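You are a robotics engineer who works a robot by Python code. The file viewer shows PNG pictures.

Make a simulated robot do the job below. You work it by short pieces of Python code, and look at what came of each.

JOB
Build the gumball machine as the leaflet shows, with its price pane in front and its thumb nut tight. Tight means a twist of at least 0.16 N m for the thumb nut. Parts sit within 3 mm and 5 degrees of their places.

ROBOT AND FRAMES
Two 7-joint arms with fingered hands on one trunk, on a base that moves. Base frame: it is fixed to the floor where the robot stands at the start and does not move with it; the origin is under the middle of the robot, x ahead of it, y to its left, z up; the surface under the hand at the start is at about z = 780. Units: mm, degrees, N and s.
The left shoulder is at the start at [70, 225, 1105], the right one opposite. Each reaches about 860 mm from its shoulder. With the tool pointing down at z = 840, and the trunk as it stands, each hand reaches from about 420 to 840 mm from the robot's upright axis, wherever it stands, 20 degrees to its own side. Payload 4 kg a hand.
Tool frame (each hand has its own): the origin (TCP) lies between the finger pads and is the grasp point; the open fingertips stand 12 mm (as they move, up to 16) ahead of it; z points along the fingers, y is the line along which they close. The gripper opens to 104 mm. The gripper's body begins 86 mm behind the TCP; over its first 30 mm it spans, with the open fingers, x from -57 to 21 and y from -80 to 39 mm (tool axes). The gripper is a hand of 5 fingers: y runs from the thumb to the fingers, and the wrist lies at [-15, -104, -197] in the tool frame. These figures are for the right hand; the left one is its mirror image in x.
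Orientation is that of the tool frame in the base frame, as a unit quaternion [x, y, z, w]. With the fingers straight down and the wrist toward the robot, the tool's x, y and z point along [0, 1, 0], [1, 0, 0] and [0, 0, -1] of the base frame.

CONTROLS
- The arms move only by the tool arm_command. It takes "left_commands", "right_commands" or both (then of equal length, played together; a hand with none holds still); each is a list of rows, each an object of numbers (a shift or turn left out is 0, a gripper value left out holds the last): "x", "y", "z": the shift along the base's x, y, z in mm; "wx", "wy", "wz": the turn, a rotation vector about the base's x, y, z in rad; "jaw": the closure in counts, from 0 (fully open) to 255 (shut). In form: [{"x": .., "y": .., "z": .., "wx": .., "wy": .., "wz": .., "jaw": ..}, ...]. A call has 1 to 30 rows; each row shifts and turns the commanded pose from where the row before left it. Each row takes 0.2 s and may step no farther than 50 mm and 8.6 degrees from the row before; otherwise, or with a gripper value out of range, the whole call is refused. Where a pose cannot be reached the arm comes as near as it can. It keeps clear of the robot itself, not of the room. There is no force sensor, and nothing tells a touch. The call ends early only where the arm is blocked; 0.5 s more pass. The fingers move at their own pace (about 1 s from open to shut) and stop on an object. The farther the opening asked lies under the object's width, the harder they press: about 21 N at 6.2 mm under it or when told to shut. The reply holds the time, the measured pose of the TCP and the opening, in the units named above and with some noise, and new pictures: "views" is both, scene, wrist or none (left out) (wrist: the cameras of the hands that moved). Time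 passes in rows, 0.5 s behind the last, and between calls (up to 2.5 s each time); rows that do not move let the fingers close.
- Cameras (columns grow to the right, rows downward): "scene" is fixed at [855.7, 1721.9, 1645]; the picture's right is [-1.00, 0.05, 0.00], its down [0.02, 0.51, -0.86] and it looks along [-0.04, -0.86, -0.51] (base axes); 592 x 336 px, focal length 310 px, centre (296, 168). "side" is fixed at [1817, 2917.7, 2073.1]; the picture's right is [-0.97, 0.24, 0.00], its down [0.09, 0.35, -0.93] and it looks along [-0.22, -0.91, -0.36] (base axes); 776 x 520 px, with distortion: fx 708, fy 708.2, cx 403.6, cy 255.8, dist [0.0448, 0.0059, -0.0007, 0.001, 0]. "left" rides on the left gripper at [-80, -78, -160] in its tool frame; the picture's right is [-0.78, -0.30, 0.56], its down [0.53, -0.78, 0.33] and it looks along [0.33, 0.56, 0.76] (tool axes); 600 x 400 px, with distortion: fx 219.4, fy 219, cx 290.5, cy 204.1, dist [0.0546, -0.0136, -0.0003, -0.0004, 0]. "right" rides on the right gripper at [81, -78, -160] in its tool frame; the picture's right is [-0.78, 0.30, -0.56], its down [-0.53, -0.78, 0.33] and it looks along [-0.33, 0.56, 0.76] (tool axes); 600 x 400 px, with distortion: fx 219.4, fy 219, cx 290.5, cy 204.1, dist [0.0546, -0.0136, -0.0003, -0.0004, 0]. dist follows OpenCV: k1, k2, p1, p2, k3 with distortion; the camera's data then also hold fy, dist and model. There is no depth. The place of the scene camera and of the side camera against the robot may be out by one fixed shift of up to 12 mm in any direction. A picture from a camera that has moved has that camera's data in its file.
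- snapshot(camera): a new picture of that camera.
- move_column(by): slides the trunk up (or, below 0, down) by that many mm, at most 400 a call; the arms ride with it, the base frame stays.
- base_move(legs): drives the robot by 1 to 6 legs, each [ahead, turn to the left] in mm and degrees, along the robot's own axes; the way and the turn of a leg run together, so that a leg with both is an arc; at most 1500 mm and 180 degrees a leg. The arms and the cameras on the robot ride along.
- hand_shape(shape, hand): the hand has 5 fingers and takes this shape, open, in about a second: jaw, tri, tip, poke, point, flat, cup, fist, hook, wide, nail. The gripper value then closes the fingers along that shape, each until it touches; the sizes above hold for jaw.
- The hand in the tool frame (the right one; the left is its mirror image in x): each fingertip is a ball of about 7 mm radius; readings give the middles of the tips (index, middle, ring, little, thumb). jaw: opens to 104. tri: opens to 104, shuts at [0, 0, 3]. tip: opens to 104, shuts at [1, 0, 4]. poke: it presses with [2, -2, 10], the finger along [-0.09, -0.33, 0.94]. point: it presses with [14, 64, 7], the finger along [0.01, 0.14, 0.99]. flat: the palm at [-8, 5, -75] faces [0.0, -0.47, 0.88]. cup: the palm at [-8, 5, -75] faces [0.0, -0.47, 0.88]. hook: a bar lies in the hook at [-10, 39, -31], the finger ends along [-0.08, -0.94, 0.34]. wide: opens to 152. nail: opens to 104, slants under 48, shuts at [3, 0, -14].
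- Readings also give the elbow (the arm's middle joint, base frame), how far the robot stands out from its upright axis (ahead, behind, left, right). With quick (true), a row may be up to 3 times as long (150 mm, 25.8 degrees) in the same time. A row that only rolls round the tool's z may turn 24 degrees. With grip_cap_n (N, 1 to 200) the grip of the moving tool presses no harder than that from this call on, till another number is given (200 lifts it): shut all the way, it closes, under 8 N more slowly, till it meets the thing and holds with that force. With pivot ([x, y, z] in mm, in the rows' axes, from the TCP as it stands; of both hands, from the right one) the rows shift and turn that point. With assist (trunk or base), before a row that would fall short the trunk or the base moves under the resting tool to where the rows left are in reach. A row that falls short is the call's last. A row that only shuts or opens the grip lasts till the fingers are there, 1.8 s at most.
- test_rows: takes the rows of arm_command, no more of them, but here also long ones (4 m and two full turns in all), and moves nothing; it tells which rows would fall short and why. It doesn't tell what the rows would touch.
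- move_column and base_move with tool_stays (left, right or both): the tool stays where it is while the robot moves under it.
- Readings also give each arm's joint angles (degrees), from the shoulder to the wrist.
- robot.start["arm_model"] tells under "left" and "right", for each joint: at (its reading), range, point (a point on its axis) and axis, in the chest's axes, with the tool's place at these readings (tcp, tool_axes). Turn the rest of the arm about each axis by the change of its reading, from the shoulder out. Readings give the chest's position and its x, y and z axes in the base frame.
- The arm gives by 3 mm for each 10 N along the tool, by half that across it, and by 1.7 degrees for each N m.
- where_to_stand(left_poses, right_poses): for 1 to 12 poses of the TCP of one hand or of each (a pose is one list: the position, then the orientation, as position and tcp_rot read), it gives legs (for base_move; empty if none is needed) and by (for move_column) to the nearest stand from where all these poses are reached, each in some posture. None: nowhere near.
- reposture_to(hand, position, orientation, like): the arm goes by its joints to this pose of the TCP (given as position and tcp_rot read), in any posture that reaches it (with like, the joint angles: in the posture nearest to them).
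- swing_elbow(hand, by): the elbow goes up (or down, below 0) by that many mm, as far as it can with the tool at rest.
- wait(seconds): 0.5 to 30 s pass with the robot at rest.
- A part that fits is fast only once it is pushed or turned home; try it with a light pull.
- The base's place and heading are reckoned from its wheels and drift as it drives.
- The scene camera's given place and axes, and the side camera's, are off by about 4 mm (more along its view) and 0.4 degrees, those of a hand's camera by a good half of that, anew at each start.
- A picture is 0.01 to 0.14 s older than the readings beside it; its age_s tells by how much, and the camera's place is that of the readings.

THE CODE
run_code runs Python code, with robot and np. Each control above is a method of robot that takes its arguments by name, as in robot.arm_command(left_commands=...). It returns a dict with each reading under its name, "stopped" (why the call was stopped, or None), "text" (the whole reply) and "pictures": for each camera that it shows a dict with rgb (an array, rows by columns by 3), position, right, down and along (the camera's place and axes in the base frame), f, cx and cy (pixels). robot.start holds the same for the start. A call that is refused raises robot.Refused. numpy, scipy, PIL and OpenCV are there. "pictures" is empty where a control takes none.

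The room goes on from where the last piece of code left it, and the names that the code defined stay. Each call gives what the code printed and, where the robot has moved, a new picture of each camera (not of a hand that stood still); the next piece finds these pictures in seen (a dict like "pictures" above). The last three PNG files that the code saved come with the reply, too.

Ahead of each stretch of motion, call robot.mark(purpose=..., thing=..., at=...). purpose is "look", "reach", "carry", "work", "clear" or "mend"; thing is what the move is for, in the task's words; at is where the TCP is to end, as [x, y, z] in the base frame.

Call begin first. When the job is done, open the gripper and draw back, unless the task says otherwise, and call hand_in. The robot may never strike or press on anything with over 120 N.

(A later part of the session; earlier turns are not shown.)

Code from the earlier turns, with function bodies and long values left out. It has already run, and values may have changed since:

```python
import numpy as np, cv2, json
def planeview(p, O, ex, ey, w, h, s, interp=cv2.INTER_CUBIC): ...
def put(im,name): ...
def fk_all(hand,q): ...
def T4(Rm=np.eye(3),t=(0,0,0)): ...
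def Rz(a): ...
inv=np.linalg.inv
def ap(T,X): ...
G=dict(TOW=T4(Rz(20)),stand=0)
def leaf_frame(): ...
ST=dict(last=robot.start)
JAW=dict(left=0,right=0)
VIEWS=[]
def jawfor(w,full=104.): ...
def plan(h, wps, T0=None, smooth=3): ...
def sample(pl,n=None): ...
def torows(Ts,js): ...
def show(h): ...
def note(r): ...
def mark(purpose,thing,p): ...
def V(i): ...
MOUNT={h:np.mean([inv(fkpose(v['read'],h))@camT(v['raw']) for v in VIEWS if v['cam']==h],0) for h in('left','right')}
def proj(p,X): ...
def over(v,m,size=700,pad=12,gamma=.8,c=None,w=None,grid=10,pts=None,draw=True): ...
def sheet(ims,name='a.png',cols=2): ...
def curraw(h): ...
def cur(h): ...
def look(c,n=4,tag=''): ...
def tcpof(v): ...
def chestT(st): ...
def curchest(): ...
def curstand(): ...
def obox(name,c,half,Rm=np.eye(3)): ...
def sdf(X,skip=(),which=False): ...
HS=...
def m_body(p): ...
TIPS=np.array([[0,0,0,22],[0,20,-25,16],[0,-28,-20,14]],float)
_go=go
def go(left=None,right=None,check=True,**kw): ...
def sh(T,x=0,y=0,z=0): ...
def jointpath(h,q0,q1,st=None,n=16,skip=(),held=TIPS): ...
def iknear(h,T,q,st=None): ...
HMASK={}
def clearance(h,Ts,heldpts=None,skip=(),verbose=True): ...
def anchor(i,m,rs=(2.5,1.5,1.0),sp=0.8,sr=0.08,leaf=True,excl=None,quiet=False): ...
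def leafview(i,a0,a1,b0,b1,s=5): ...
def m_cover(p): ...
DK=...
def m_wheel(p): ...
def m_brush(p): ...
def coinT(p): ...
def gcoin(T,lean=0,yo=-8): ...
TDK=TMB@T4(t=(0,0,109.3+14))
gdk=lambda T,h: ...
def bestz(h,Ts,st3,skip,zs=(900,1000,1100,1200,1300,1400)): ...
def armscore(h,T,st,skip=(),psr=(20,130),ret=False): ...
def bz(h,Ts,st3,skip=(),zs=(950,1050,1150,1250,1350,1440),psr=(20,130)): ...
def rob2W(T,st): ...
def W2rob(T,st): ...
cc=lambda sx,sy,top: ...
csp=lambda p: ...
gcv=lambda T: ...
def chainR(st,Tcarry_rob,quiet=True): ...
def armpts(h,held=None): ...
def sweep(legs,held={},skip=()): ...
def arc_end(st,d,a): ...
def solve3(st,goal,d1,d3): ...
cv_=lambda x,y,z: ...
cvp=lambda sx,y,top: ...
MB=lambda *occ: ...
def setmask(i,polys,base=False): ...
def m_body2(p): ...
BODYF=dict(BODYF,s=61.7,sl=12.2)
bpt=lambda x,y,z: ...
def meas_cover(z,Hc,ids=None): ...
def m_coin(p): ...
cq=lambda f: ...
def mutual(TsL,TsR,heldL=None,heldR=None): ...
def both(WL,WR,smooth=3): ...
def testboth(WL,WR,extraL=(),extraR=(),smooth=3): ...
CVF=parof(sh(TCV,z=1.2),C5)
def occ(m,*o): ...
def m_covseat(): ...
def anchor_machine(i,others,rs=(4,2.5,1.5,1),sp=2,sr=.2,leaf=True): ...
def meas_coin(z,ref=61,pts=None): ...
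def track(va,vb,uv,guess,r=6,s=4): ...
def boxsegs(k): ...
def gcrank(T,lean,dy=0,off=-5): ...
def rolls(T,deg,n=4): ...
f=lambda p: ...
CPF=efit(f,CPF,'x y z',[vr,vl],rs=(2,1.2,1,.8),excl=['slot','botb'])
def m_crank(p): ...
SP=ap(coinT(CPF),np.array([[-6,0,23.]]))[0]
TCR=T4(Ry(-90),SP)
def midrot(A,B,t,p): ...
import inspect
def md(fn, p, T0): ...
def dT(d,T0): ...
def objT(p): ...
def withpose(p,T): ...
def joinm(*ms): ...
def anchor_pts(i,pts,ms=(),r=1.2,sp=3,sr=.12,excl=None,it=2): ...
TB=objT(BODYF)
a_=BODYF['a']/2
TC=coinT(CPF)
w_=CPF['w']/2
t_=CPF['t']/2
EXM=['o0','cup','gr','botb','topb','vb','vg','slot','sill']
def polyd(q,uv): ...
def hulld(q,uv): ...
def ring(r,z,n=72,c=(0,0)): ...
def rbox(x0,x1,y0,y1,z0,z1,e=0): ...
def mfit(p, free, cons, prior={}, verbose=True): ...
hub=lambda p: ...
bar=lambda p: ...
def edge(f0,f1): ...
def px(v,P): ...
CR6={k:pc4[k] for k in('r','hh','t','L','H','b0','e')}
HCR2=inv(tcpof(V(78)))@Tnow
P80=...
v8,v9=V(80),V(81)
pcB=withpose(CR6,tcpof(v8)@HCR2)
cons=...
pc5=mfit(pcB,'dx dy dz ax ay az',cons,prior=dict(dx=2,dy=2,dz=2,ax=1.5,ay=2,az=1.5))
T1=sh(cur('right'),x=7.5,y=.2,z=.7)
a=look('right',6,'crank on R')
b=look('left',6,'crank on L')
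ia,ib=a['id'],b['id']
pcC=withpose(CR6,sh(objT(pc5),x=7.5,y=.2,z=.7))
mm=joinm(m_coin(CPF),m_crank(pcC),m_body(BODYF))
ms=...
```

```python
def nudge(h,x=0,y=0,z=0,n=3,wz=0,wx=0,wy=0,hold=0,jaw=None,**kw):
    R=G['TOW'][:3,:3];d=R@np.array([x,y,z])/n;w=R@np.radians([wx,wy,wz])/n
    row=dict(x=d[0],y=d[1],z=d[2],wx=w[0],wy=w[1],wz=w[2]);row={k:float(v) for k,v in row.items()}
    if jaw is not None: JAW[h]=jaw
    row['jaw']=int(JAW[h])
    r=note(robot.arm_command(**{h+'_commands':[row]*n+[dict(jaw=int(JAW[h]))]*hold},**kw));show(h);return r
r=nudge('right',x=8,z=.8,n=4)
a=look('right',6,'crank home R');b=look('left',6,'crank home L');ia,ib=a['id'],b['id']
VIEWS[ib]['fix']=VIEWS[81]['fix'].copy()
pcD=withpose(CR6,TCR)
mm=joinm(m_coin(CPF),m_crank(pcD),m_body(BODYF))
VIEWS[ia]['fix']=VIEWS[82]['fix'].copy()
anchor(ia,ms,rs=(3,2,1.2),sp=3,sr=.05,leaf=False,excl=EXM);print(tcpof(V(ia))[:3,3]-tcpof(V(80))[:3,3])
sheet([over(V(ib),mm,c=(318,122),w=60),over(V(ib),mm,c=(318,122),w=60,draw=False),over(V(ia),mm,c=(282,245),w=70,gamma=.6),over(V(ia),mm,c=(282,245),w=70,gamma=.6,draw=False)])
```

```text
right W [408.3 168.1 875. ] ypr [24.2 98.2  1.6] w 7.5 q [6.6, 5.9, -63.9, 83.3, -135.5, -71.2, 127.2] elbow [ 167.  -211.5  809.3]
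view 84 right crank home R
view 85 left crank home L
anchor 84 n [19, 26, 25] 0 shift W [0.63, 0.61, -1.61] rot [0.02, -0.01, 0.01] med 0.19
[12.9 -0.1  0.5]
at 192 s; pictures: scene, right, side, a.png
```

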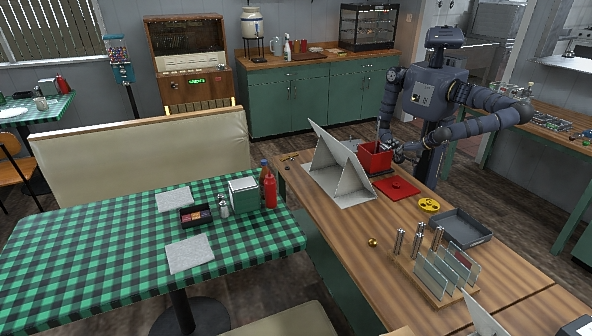

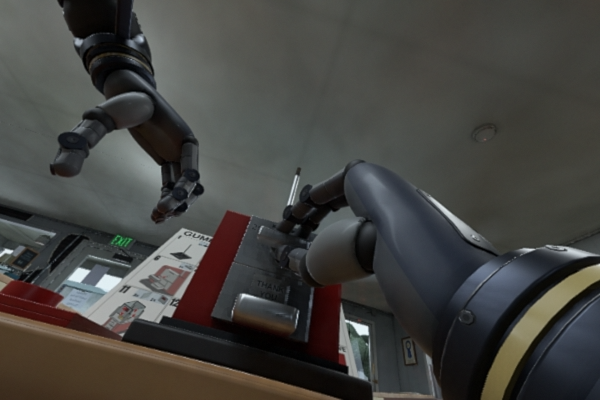

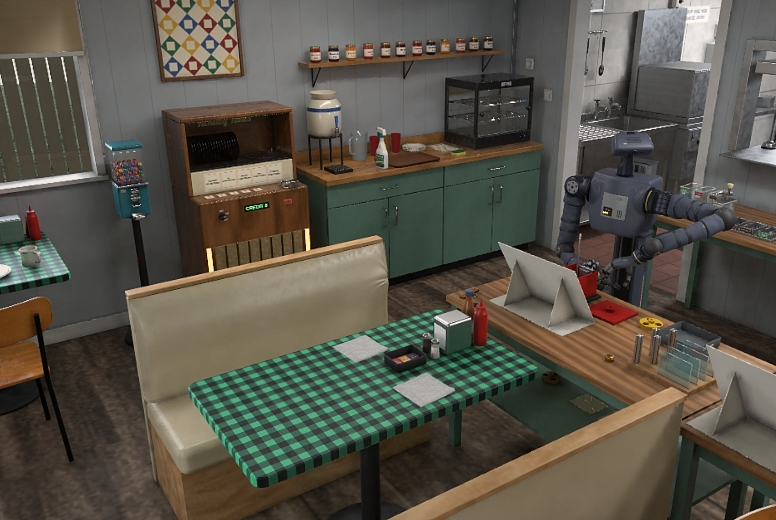

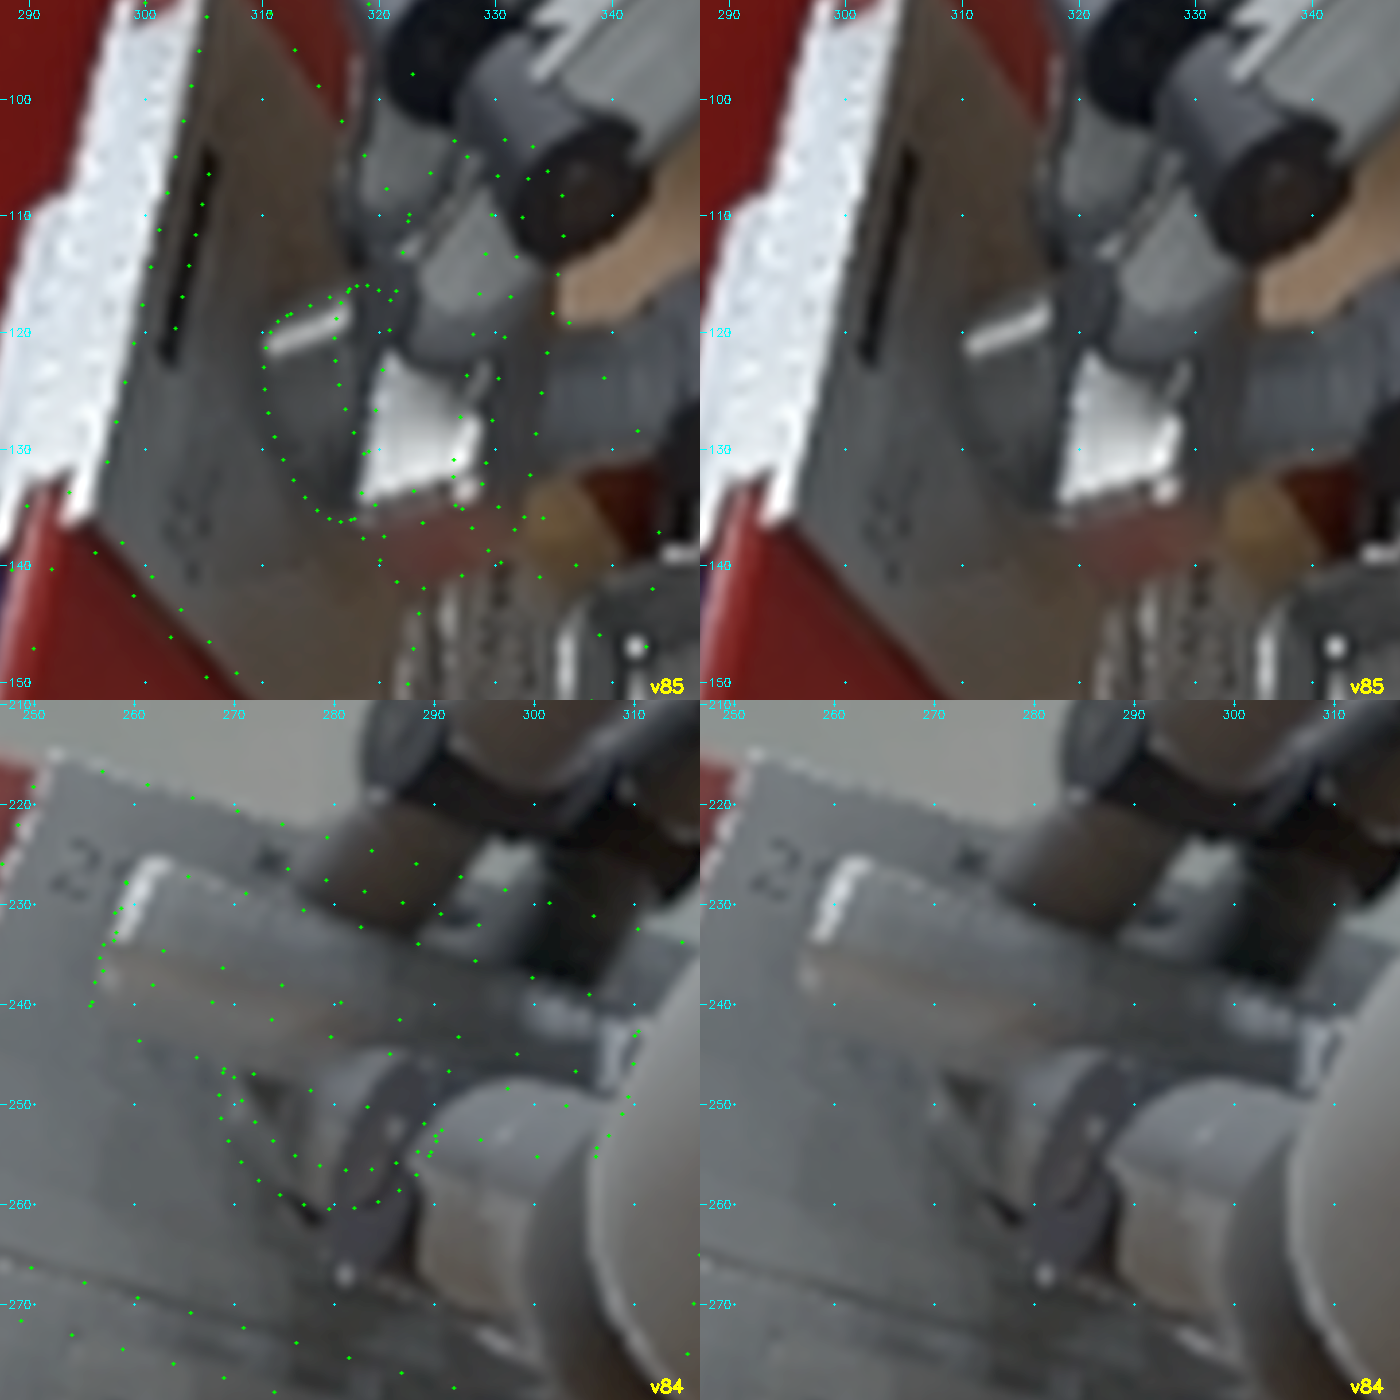

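```python
r=nudge('right',x=-4,n=2)
a=look('right',6,'crank pull R');b=look('left',6,'crank pull L');ia,ib=a['id'],b['id']
VIEWS[ib]['fix']=VIEWS[81]['fix'].copy()
VIEWS[ia]['fix']=VIEWS[84]['fix'].copy()
anchor(ia,ms,rs=(3,2,1.2),sp=3,sr=.05,leaf=False,excl=EXM);print(tcpof(V(ia))[:3,3]-tcpof(V(80))[:3,3])
sheet([over(V(85),mm,c=(318,124),w=36,draw=False),over(V(ib),mm,c=(318,124),w=36,draw=False),over(V(84),mm,c=(282,245),w=70,gamma=.6,draw=False),over(V(ia),mm,c=(282,245),w=70,gamma=.6,draw=False)])
def shiftpx(i,j,box):
    x0,y0,x1,y1=box;A=cv2.cvtColor(V(i)['rgb'],cv2.COLOR_RGB2GRAY).astype(np.float32);B=cv2.cvtColor(V(j)['rgb'],cv2.COLOR_RGB2GRAY).astype(np.float32)
    yy,xx=np.mgrid[y0:y1,x0:x1].astype(np.float32);t=A[y0:y1,x0:x1];t=(t-t.mean())/t.std()
    def f(d):
        b=cv2.remap(B,xx+np.float32(d[0]),yy+np.float32(d[1]),cv2.INTER_CUBIC);return (((b-b.mean())/b.std()-t)**2).mean()
    best=min(((f((dx,dy)),dx,dy) for dx in np.arange(-4,4.1,.5) for dy in np.arange(-4,4.1,.5)))
    best=min(((f((dx,dy)),dx,dy) for dx in best[1]+np.arange(-.5,.51,.0625) for dy in best[2]+np.arange(-.5,.51,.0625)))
    return np.round(best,2).tolist()
print('hub',shiftpx(85,ib,(308,116,320,126)),'bar',shiftpx(85,ib,(316,126,331,141)),'plate',shiftpx(85,ib,(292,100,308,140)))
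```

```text
right W [407.1 167.8 874. ] ypr [24.2 98.   1.6] w 7.4 q [6.4, 5.9, -64.0, 83.6, -135.4, -71.2, 126.8] elbow [ 167.3 -207.6  811.5]
view 86 right crank pull R
view 87 left crank pull L
anchor 86 n [16, 36, 23] 0 shift W [-0.53, -0.39, -0.33] rot [0.02, -0.0, 0.01] med 0.17
[12.  -0.3 -0.6]
hub [0.04, 0.56, -0.38] bar [0.04, 0.75, -0.75] plate [0.02, 1.5, -1.0]
at 193 s; pictures: scene, side, a.png
```

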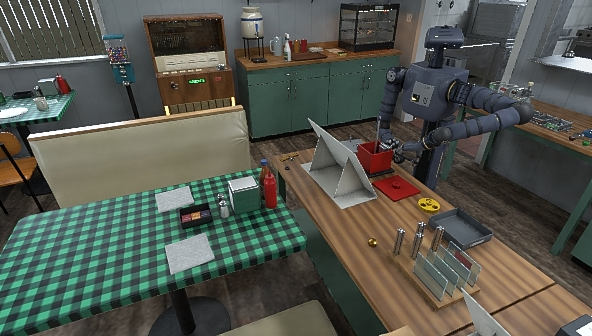

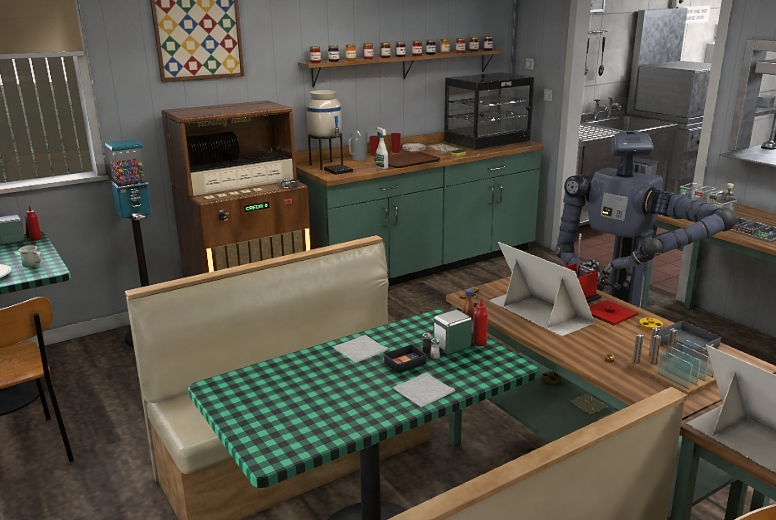

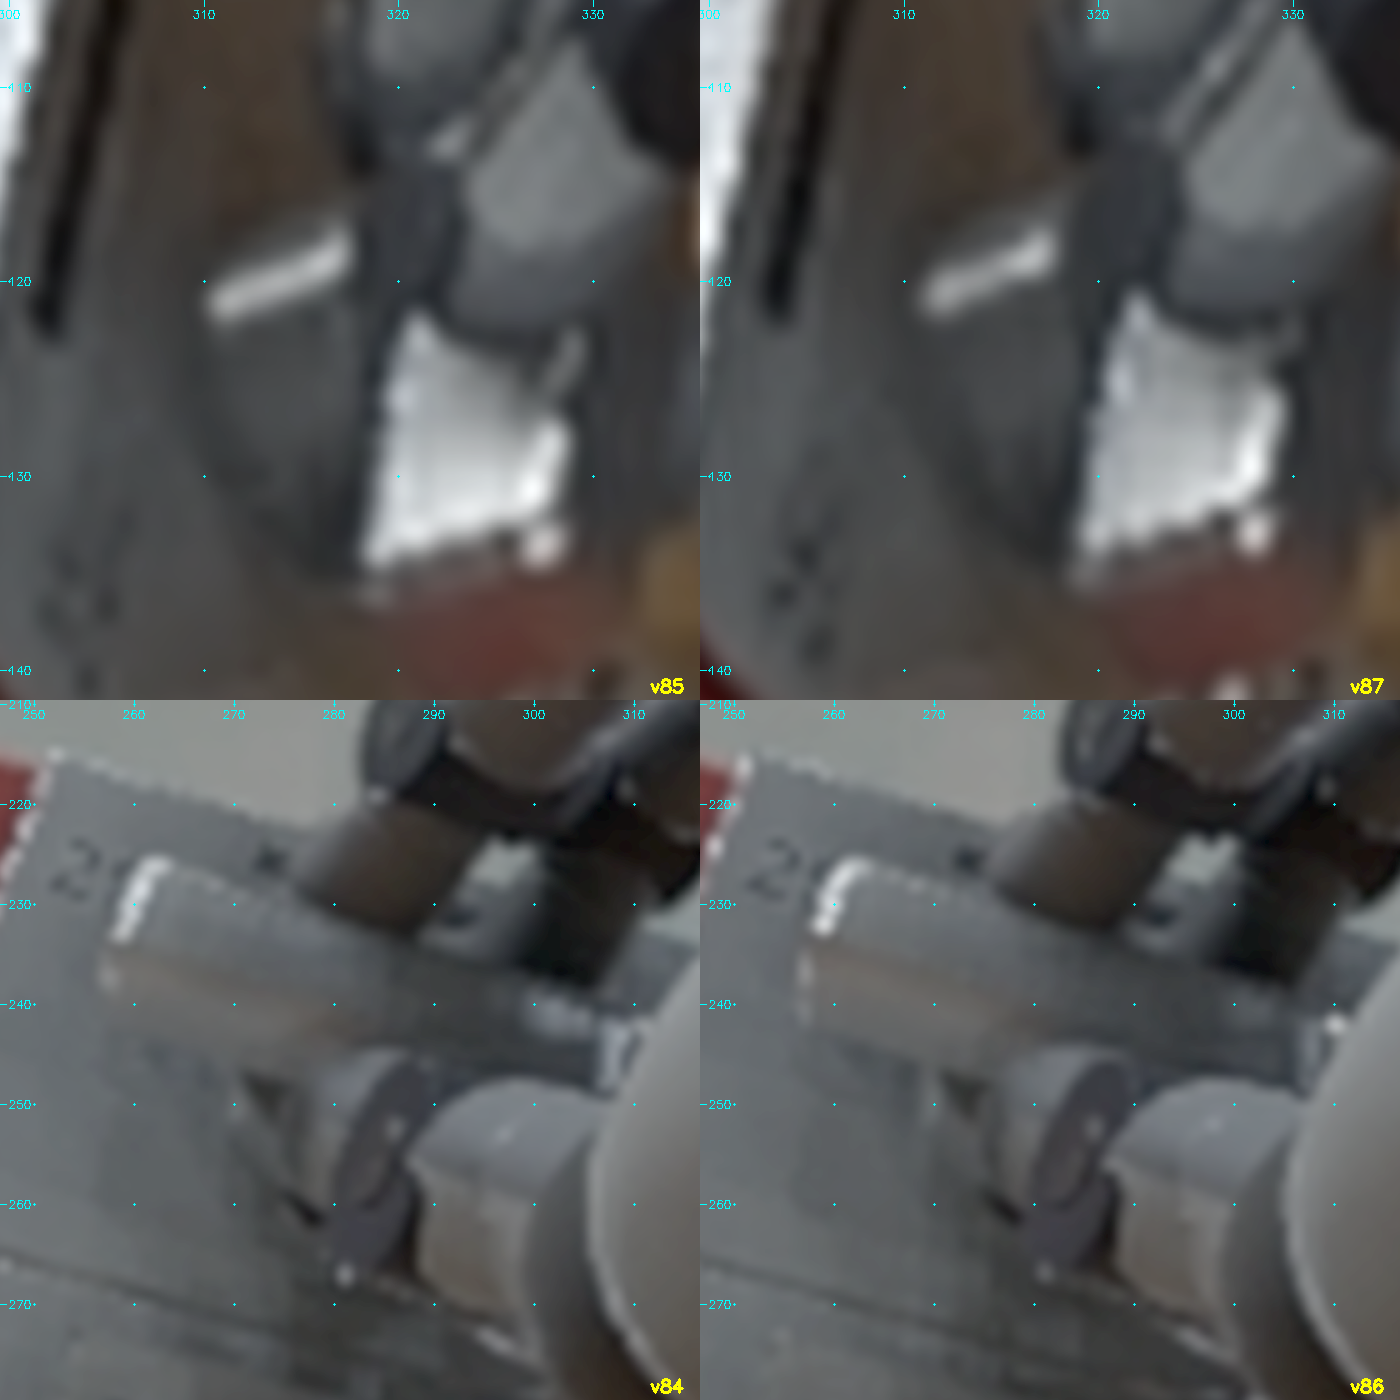

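```python
for j in (83,85,87):
    print(j,'plate top',shiftpx(81,j,(284,100,304,140)),'slot',shiftpx(81,j,(300,100,310,126)),'body corner',shiftpx(81,j,(278,140,296,162)),'far wall',shiftpx(81,j,(285,68,312,90)),'cup',shiftpx(81,j,(333,148,358,168)),'base',shiftpx(81,j,(335,195,358,222)),'leaf',shiftpx(81,j,(100,110,200,170)))
```

```text
83 plate top [0.0, 0.0, 0.0] slot [0.0, 0.0, 0.0] body corner [0.01, 0.0, -0.06] far wall [0.0, 0.0, -0.06] cup [0.01, -0.06, 0.0] base [0.01, 0.0, -0.06] leaf [0.0, -0.06, 0.0]
85 plate top [0.01, -0.62, 0.56] slot [0.02, 0.0, -2.38] body corner [0.05, -0.62, 0.44] far wall [0.02, -0.56, 0.56] cup [0.16, -0.56, 0.31] base [0.03, -0.31, 0.19] leaf [0.01, 0.12, 0.38]
87 plate top [0.04, 0.75, -0.5] slot [0.02, 0.94, -0.38] body corner [0.01, 0.06, -0.12] far wall [0.02, 0.12, -0.06] cup [0.03, -0.06, 0.0] base [0.01, 0.06, -0.12] leaf [0.0, 0.0, 0.0]
at 193 s; pictures: none, as the robot has not moved
```

```python
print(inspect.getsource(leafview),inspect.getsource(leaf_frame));O,ex,u_,Wd,Hh=leaf_frame();print(O,ex,u_,Wd,Hh)
def cellviews(a,b):
    P=O+ex*a+u_*b;o=[]
    for i in range(len(VIEWS)):
        if VIEWS[i]['cam'] not in('left','right'):continue
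        v=V(i)
        if (P-v['position'])@v['along']<50 or (v['position']-O)@np.cross(ex,u_)<20:continue
        q=proj(v,np.array([P,P+ex*5,P+u_*5]))
        if not(20<q[0,0]<580 and 20<q[0,1]<380) or HMASK[VIEWS[i]['cam']][int(q[0,1]),int(q[0,0])]==0:continue
        o.append((round(np.linalg.svd(q[1:]-q[0])[1][1]/5,2),i))
    return sorted(o)[::-1][:6]
for b in (40,120,200):
    for a in (40,125,210,295,380): print(a,b,cellviews(a,b))
```

```text
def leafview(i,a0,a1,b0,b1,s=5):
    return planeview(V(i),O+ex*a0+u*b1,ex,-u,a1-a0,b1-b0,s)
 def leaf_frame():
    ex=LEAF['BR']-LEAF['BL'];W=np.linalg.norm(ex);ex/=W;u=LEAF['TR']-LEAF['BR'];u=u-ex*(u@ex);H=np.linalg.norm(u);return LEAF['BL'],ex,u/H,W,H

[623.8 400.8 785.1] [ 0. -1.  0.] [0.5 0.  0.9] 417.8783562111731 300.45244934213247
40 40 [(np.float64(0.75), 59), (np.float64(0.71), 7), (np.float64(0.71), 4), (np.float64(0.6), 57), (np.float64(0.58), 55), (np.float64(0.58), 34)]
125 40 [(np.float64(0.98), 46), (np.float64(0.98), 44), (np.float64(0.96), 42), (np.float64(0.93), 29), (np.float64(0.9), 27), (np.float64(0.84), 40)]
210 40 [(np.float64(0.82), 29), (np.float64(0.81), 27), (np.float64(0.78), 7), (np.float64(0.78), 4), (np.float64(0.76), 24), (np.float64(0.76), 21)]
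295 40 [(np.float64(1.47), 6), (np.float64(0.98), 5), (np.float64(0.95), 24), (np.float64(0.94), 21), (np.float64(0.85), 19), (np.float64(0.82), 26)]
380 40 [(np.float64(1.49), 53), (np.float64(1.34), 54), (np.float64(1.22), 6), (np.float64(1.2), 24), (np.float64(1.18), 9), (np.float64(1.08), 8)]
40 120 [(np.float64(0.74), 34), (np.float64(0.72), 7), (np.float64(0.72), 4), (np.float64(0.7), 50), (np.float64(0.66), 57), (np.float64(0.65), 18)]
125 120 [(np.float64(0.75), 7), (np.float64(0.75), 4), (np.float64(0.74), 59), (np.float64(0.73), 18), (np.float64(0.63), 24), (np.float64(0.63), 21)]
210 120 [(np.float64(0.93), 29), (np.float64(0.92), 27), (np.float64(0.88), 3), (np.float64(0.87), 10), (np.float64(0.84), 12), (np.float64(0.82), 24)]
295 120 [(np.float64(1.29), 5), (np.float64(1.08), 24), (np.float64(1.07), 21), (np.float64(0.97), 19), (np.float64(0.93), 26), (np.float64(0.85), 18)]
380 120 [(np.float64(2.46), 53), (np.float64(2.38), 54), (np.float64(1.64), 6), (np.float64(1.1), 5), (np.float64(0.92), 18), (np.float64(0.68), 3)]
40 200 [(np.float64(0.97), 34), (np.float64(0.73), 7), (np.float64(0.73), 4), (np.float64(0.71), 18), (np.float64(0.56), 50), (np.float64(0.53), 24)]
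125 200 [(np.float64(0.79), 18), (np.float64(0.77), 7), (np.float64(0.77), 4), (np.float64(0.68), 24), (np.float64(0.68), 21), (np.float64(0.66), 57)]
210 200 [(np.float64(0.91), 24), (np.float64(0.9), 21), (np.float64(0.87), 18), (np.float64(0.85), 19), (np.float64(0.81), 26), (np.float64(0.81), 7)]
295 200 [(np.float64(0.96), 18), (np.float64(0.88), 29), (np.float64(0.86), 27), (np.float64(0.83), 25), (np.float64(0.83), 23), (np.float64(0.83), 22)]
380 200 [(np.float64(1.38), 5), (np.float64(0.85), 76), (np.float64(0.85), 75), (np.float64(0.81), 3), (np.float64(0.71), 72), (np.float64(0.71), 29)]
at 193 s; pictures: none, as the robot has not moved
```

```python
def cell(i,c,r,s=5.2):
    a0=c*83.6;b0=[0,88,176][r]
    im=planeview(V(i),O+ex*a0+u_*(b0+92),ex,-u_,86,94,s,cv2.INTER_LANCZOS4);return (255*(im/255.)**.85).astype(np.uint8)
sheet([cell(7,0,1),cell(18,1,1),cell(29,2,1),cell(5,3,1),cell(53,4,1),cell(7,0,0),cell(44,1,0),cell(29,2,0),cell(6,3,0),cell(53,4,0)],cols=5)
put(planeview(V(4),O+u_*300,ex,-u_,418,300,3.5,cv2.INTER_LANCZOS4),'b.png')
```

```text
at 193 s; pictures: b.png
```

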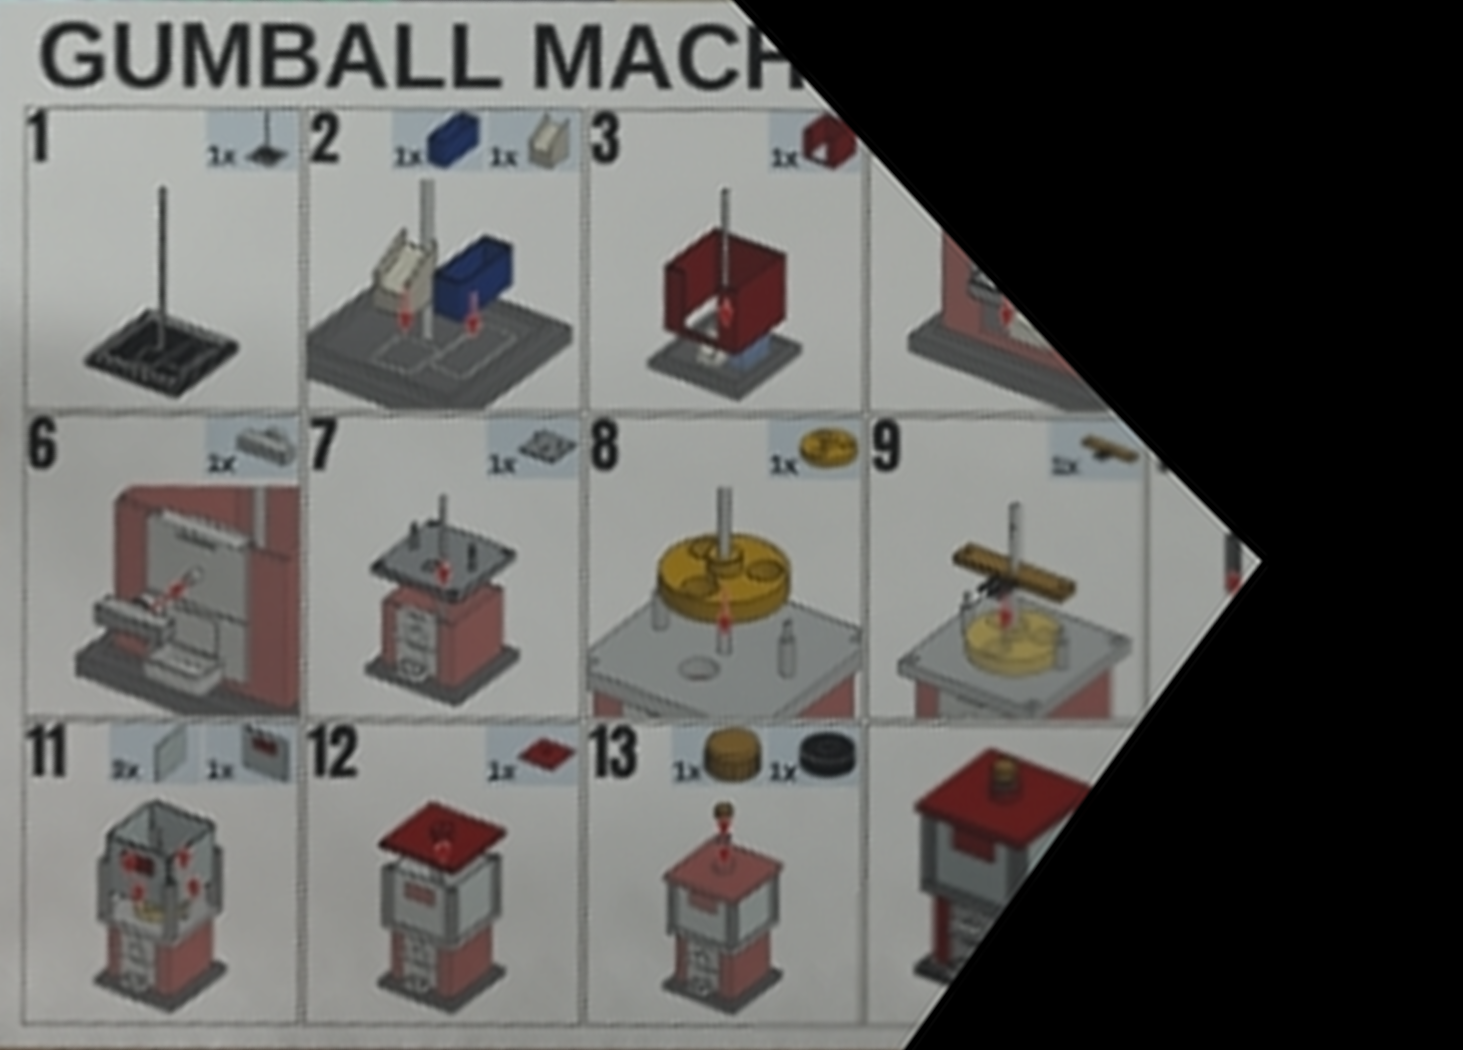

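View a.png

```text
The path a.png is not an absolute path, it should start with `/`. Maybe you meant /a.png?
```

```python
def cell(i,c,r,s=6):
    a0=7+c*80.2;b0=[7,94,181][r]
    im=planeview(V(i),O+ex*a0+u_*(b0+88),ex,-u_,81,88,s,cv2.INTER_LANCZOS4);return (255*(im/255.)**.85).astype(np.uint8)
sheet([cell(29,2,1),cell(5,3,1),cell(53,4,1),cell(7,0,0),cell(6,3,0),cell(44,1,0)],'c.png',cols=3)
```

```text
at 193 s; pictures: c.png
```

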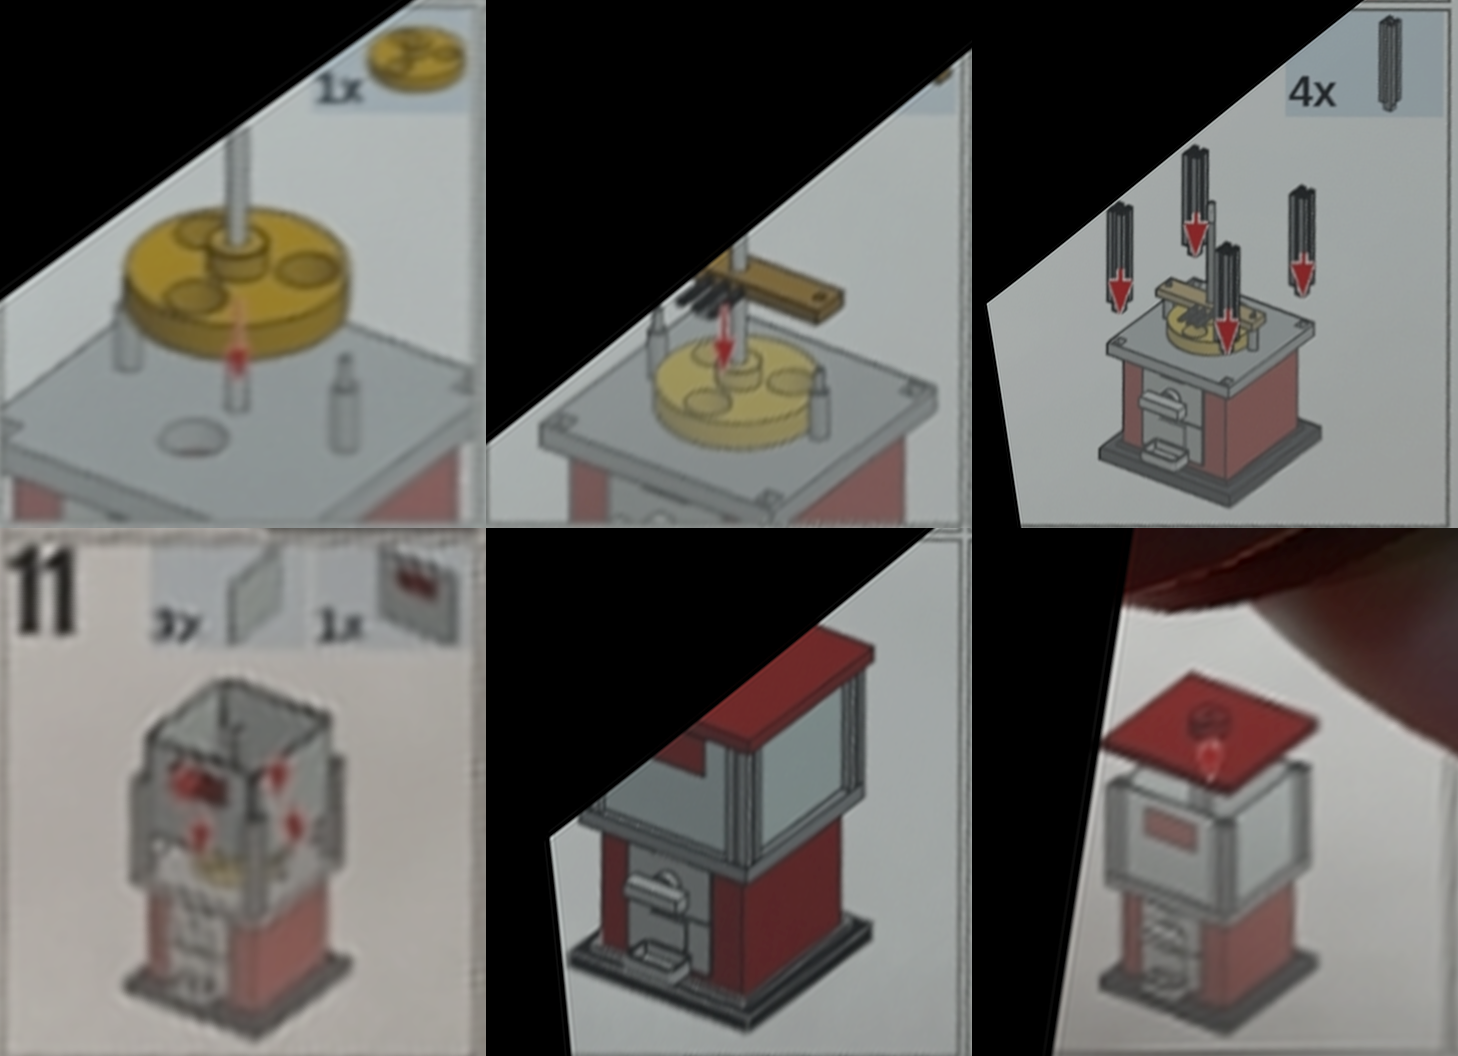

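```python
TD0=objT(DK);st=list(curstand());print(st)
HI=sh(TDK,z=1072+9+14+12-920.9)
keys={'pick':TD0,'lift':sh(TD0,z=150),'hi0':sh(TD0,z=304),'hi':HI,'mid':sh(TDK,z=90),'seat':TDK}
for z in (1138,1180,1220,1260,1300,1340):
    s=st[:3]+[z]
    print(z,{k:[int(armscore(h,gdk(T,h),s,skip=('deck','deckposts'))) for h in('left','right')] for k,T in keys.items()})
print(mutual([gdk(TDK,'left')],[gdk(TDK,'right')]))
for h in('left','right'):print(h,(gdk(TDK,h)@MOUNT[h])[:3,3],clearance(h,[gdk(sh(TDK,z=z),h) for z in(0,20,60,100,140)],skip=('deck','deckposts')))
```

```text
[np.float64(0.1751931483462903), np.float64(3.176092728503924), np.float64(12.097568834234258), np.float64(1136.6999999999996)]
1138 {'pick': [34, 10], 'lift': [37, 3], 'hi0': [39, 13], 'hi': [43, 35], 'mid': [36, 28], 'seat': [35, 27]}
1180 {'pick': [34, 14], 'lift': [37, 3], 'hi0': [39, 9], 'hi': [39, 32], 'mid': [35, 27], 'seat': [35, 28]}
1220 {'pick': [34, 19], 'lift': [38, 5], 'hi0': [39, 6], 'hi': [37, 29], 'mid': [35, 27], 'seat': [37, 30]}
1260 {'pick': [34, 25], 'lift': [39, 7], 'hi0': [37, 4], 'hi': [35, 27], 'mid': [35, 28], 'seat': [40, 32]}
1300 {'pick': [34, 31], 'lift': [39, 11], 'hi0': [37, 3], 'hi': [34, 27], 'mid': [37, 29], 'seat': [43, 36]}
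1340 {'pick': [32, 39], 'lift': [38, 15], 'hi0': [37, 3], 'hi': [35, 27], 'mid': [39, 32], 'seat': [48, 41]}
[52]
hand [48, 48, 48, 58, 81]
held [0, 0, 0, 0, 0]
left [ 413.5  226.6 1117.6] [[47.7  0. ]
 [47.7  0. ]
 [47.7  0. ]
 [57.7  0. ]
 [80.8  0. ]]
hand [46, 46, 46, 57, 80]
held [0, 0, 0, 0, 0]
right [ 413.6  123.7 1118. ] [[46.3  0. ]
 [46.3  0. ]
 [46.3  0. ]
 [56.5  0. ]
 [79.7  0. ]]
at 193 s; pictures: none, as the robot has not moved
```

```python
for h in('left','right'):
    print(h);clearance(h,[gdk(sh(TD0,z=z),h) for z in(0,20,40,60,100)],skip=('deck','deckposts','bench'))
def deckT(x,y,z,yaw): return T4(Rz(yaw),(x,y,z))
path=[TD0,sh(TD0,z=25),deckT(495,-50,880,-6),deckT(520,-10,980,-3),deckT(520,50,1085,0),deckT(508,105,1110,0),HI]
dpts=np.array([[x,y,z] for x in(-75,0,75) for y in(-75,-37,0,37,75) for z in(-23,0)],float)
for z in (1220,1260,1300,1340):
    s=st[:3]+[z]
    print(z,[[int(armscore(h,gdk(T,h),s,skip=('deck','deckposts'))) for h in('left','right')] for T in path])
print([round(sdf(ap(T,dpts),('deck','deckposts')).min()) for T in path])
for h in('left','right'):
    clearance(h,[gdk(T,h) for T in path],skip=('deck','deckposts'))
    for T in (TD0,HI,TDK): print(h,armscore(h,gdk(T,h),st[:3]+[1280],skip=('deck','deckposts'),ret=True))
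print(np.round(HS).tolist())
```

```text
left
hand [19, 29, 36, 49, 57]
held [0, 0, 0, 0, 0]
right
hand [202, 209, 217, 222, 229]
held [0, 0, 0, 0, 0]
1220 [[34, 19], [34, 16], [25, 15], [42, 16], [39, 21], [38, 24], [37, 29]]
1260 [[34, 25], [34, 21], [25, 19], [43, 18], [38, 20], [36, 22], [35, 27]]
1300 [[34, 31], [34, 27], [25, 24], [43, 20], [38, 20], [35, 22], [34, 27]]
1340 [[32, 39], [33, 34], [25, 30], [42, 24], [39, 21], [35, 22], [35, 27]]
[0, 25, 77, 66, 50, 19, 13]
hand [19, 30, 38, 37, 69, 81, 109]
held [0, 0, 0, 0, 0, 0, 0]
left (34, {'q': [49, 17, -86, 85, 40, -39, 49], 'ps': 68, 'm': 35, 'ce': 52, 'cs': 219, 'ch': 18, 'E': [246, 363, 1072]})
left (35, {'q': [60, 44, -46, 109, 75, -76, 32], 'ps': 60, 'm': 35, 'ce': 249, 'cs': 310, 'ch': 109, 'E': [191, 499, 1171]})
left (42, {'q': [28, 32, -31, 102, 55, -69, 14], 'ps': 44, 'm': 42, 'ce': 136, 'cs': 241, 'ch': 47, 'E': [133, 433, 1038]})
hand [58, 83, 135, 214, 195, 159, 108]
held [0, 0, 0, 0, 0, 0, 0]
right (28, {'q': [-14, 14, 0, 115, 23, -61, 16], 'ps': 20, 'm': 28, 'ce': 181, 'cs': 104, 'ch': 58, 'E': [76, -291, 964]})
right (27, {'q': [73, 27, -65, 116, 49, -87, 83], 'ps': 68, 'm': 27, 'ce': 249, 'cs': 245, 'ch': 108, 'E': [428, -273, 1197]})
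right (34, {'q': [30, 17, -48, 109, 17, -77, 59], 'ps': 36, 'm': 34, 'ce': 135, 'cs': 177, 'ch': 46, 'E': [299, -249, 1009]})
[[-15.0, -104.0, -197.0, 42.0], [-15.0, -72.0, -155.0, 38.0], [-15.0, -45.0, -118.0, 34.0], [0.0, -15.0, -90.0, 23.0], [-35.0, -15.0, -92.0, 23.0], [8.0, 12.0, -68.0, 14.0], [-12.0, 14.0, -68.0, 14.0], [-45.0, 10.0, -72.0, 13.0], [4.0, -48.0, -72.0, 20.0], [2.0, -45.0, -42.0, 14.0], [-30.0, 10.0, -40.0, 12.0], [-43.0, 8.0, -48.0, 11.0], [84.0, -83.0, -167.0, 26.0], [62.0, -82.0, -166.0, 12.0], [35.0, -80.0, -162.0, 12.0]]
at 193 s; pictures: none, as the robot has not moved
```

```python
R0=cur('right'); L0=cur('left'); GR=gdk(TD0,'right'); GL=gdk(TD0,'left')
obox('crank',(416,174.5,877.3),(13,24,11));obox('cup',(415,174.4,818),(14,22,9))
j30=jawfor(30);j44=jawfor(44)
WR=[(sh(R0,x=-30,y=-8),20,None),(midrot(R0,GR,.12,[378,95,892]),42,j44),(midrot(R0,GR,.6,[440,-40,905]),42,None),(sh(GR,z=62,x=0),40,None),(sh(GR,z=40),20,None)]
WL=[(midrot(L0,GL,.15,[395,315,925]),9,jawfor(60)),(midrot(L0,GL,.5,[385,215,955]),28,j44),(midrot(L0,GL,.85,[400,80,945]),40,None),(sh(GL,z=75,x=-8,y=4),35,None),(sh(GL,z=40),20,None)]
testboth(WL,WR,extraL=[sh(GL,z=20),GL],extraR=[sh(GR,z=20),GR])
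A,B=both(WL,WR);print(len(A),mutual(A,B))
clearance('left',A,TIPS[:,:3]+[0,12,0]);clearance('right',B,TIPS[:,:3]);
```

```text
left hand would fall short: row 11, 12, 13, 14 (row 11: joint 3, 7 at its end (1 is at the shoulder); short by 24.0 mm and 3.0 degrees; another posture of the arm reaches the last pose; with assist the robot looks for a place from which the rows are in reach)
right hand would fall short: row 11, 12, 13, 14, 15, 16, 17 (row 11: joint 4 at its end (1 is at the shoulder); short by 7.0 mm and 2.0 degrees; another posture of the arm reaches the last pose; with assist the robot looks for a place from which the rows are in reach)
left 
21 [98, 100, 107, 123, 146, 167, 179, 180, 175, 170, 163, 150, 131, 109, 89, 74, 61, 54, 52, 53, 52]
hand [83, 84, 86, 90, 91, 93, 93, 85, 74, 69, 69, 64, 45, 42, 48, 43, 42, 49, 46, 38, 36]
held [63, 63, 64, 65, 67, 70, 71, 63, 52, 54, 58, 57, 52, 48, 55, 65, 73, 54, 37, 23, 19]
hand [13, 18, 24, 36, 48, 59, 66, 74, 75, 77, 81, 81, 78, 74, 70, 66, 64, 63, 58, 49, 46]
held [-4, 0, 12, 23, 41, 54, 59, 69, 82, 81, 75, 70, 65, 60, 55, 50, 46, 42, 33, 23, 18]
at 193 s; pictures: scene, side
```

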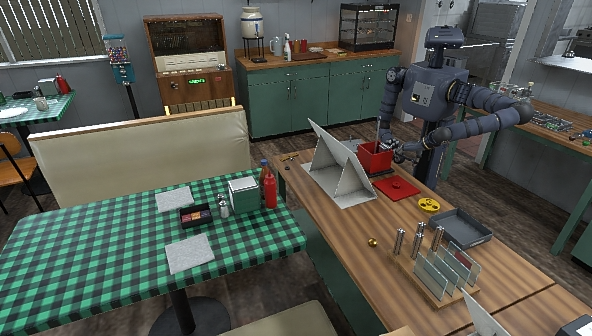

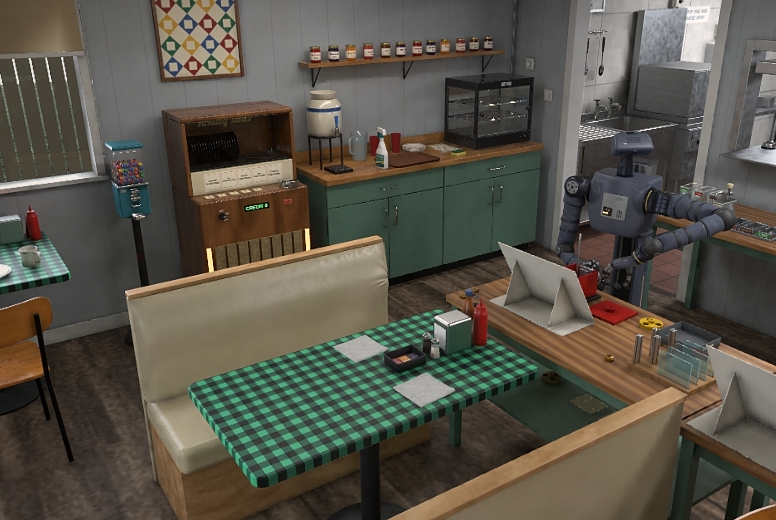

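```python
def qof(h): return np.array(ST['last'][h+'_joint angles'],float)
def fkW(h,q,st=None):
    p,Rm,pts,_=fk_all(h,q);return chestT(curstand() if st is None else st)@T4(Rm,p)
def test2(A,B,st=None,quiet=False):
    f=(lambda T:T) if st is None else (lambda T:curchest()@inv(chestT(st))@T)
    kw={}
    n=max(len(A or []),len(B or []))
    for h,X in(('left',A),('right',B)):
        if X:
            X=[cur(h)]+[f(T) for T in X];X+=[X[-1]]*(n+1-len(X));kw[h+'_commands']=torows(X,[JAW[h]]*len(X))
    t=robot.test_rows(**kw)['text'];t='\n'.join(l for l in t.split('\n') if 'fingertips at the last' not in l)
    if not quiet:print(t[:700])
    return t.startswith('every row')
def smoothTs(h,wps,T0,n=None,smooth=3):
    return sample(plan(h,wps,T0=T0,smooth=smooth),n)[0]
for dz in (100,130,160):
    s=st[:3]+[st[3]+dz];R1=sh(R0,x=-32,y=-8,z=dz);L1=sh(L0,z=dz)
    WR=[(midrot(R0,GR,.2,[385,85,870+dz*.8]),42,j44),(midrot(R0,GR,.7,[455,-50,890+dz*.25]),42,None),(sh(GR,z=62,x=0),40,None),(sh(GR,z=40),20,None)]
    B=smoothTs('right',WR,R1);print(dz,len(B));test2(None,B+[GR],s)
    for ps in (60,80):
        Tl=sh(GL,z=110,x=-25,y=10)
        q1=iknear('left',Tl,[49 if ps==60 else 70,25,-86,90,40,-45,55],s);jp=jointpath('left',qof('left'),q1,s,n=12,skip=());print(q1.round().tolist(),jp)
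        A=[fkW('left',qof('left')*(1-t)+q1*t,s) for t in np.linspace(0,1,15)[1:]]
        test2(A+[sh(GL,z=70),sh(GL,z=35),GL],None,s)
```

```text
100 18
every row is in reach
[61.0, 23.0, -80.0, 109.0, 47.0, -58.0, 57.0] [([419, 325, 986], 97), ([449, 280, 1002], 82), ([476, 240, 1018], 40), ([501, 204, 1031], 5), ([522, 174, 1041], 2), ([539, 149, 1044], 0), ([552, 127, 1041], -17), ([559, 107, 1030], -7), ([557, 88, 1013], -20), ([547, 69, 992], -7), ([526, 48, 969], 19), ([495, 27, 949], 42), ([454, 6, 933], 67)]
left hand would fall short: row 17 (row 17: the arm would meet the other arm; short by 24.0 mm and 0.0 degrees; the last pose is in reach with the trunk moved by -50.0 mm; with assist the robot looks for a place from which the rows are in reach)
[68.0, 24.0, -88.0, 109.0, 49.0, -53.0, 63.0] [([419, 325, 986], 97), ([447, 282, 1001], 82), ([472, 242, 1016], 43), ([495, 208, 1029], 8), ([515, 178, 1038], -4), ([532, 152, 1041], -3), ([545, 129, 1038], -13), ([551, 109, 1028], -10), ([550, 89, 1013], -19), ([541, 69, 992], -9), ([522, 48, 970], 18), ([493, 27, 950], 41), ([454, 6, 933], 67)]
left hand would fall short: row 17 (row 17: the arm would meet the other arm; short by 24.0 mm and 0.0 degrees; the last pose is in reach with the trunk moved by -50.0 mm; with assist the robot looks for a place from which the rows are in reach)
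130 18
every row is in reach
[59.0, 23.0, -82.0, 106.0, 45.0, -55.0, 57.0] [([419, 325, 1016], 119), ([448, 282, 1028], 84), ([474, 243, 1041], 42), ([498, 208, 1050], 8), ([519, 178, 1056], -1), ([536, 152, 1057], 1), ([549, 130, 1051], -9), ([555, 110, 1038], -10), ([554, 91, 1020], -12), ([544, 71, 997], -8), ([524, 50, 973], 17), ([494, 28, 950], 41), ([454, 6, 933], 67)]
left hand would fall short: row 16, 17 (row 16: the arm would meet the other arm; short by 18.0 mm and 0.0 degrees; the last pose is in reach with the trunk moved by -100.0 mm; with assist the robot looks for a place from which the rows are in reach)
[64.0, 24.0, -88.0, 106.0, 45.0, -51.0, 61.0] [([419, 325, 1016], 119), ([446, 283, 1028], 86), ([471, 245, 1040], 45), ([494, 210, 1049], 11), ([514, 181, 1054], -6), ([531, 155, 1055], -4), ([543, 132, 1049], -14), ([549, 111, 1036], -12), ([549, 91, 1019], -12), ([540, 71, 997], -9), ([521, 50, 973], 16), ([492, 28, 951], 41), ([454, 6, 933], 67)]
left hand would fall short: row 16, 17 (row 16: the arm would meet the other arm; short by 18.0 mm and 0.0 degrees; the last pose is in reach with the trunk moved by -100.0 mm; with assist the robot looks for a place from which the rows are in reach)
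160 18
every row is in reach
[56.0, 23.0, -84.0, 103.0, 42.0, -51.0, 56.0] [([419, 325, 1046], 131), ([447, 284, 1055], 87), ([472, 246, 1064], 48), ([495, 212, 1070], 12), ([516, 182, 1073], -3), ([533, 157, 1070], -1), ([546, 134, 1062], -11), ([552, 114, 1047], -10), ([552, 94, 1026], -4), ([542, 74, 1002], -8), ([522, 52, 976], 16), ([493, 30, 952], 41), ([454, 6, 933], 67)]
left hand would fall short: row 12, 13, 14, 15, 16, 17 (row 12: the arm would meet the other arm; short by 6.0 mm and 1.0 degrees; the last pose is in reach with the trunk moved by -100.0 mm; with assist the robot looks for a place from which the rows are in reach)
[61.0, 23.0, -90.0, 103.0, 42.0, -48.0, 61.0] [([419, 325, 1046], 131), ([445, 285, 1055], 88), ([469, 248, 1063], 51), ([491, 214, 1068], 15), ([511, 185, 1070], -7), ([528, 159, 1068], -4), ([540, 136, 1059], -14), ([546, 115, 1045], -10), ([546, 94, 1025], -3), ([537, 74, 1002], -8), ([519, 52, 977], 15), ([491, 29, 953], 40), ([454, 6, 933], 67)]
left hand would fall short: row 13, 14, 15, 16, 17 (row 13: the arm would meet the other arm; short by 37.0 mm and 7.0 degrees; the last pose is in reach with the trunk moved by -100.0 mm; with assist the robot looks for a place from which the rows are in reach)
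at 193 s; pictures: scene, side
```

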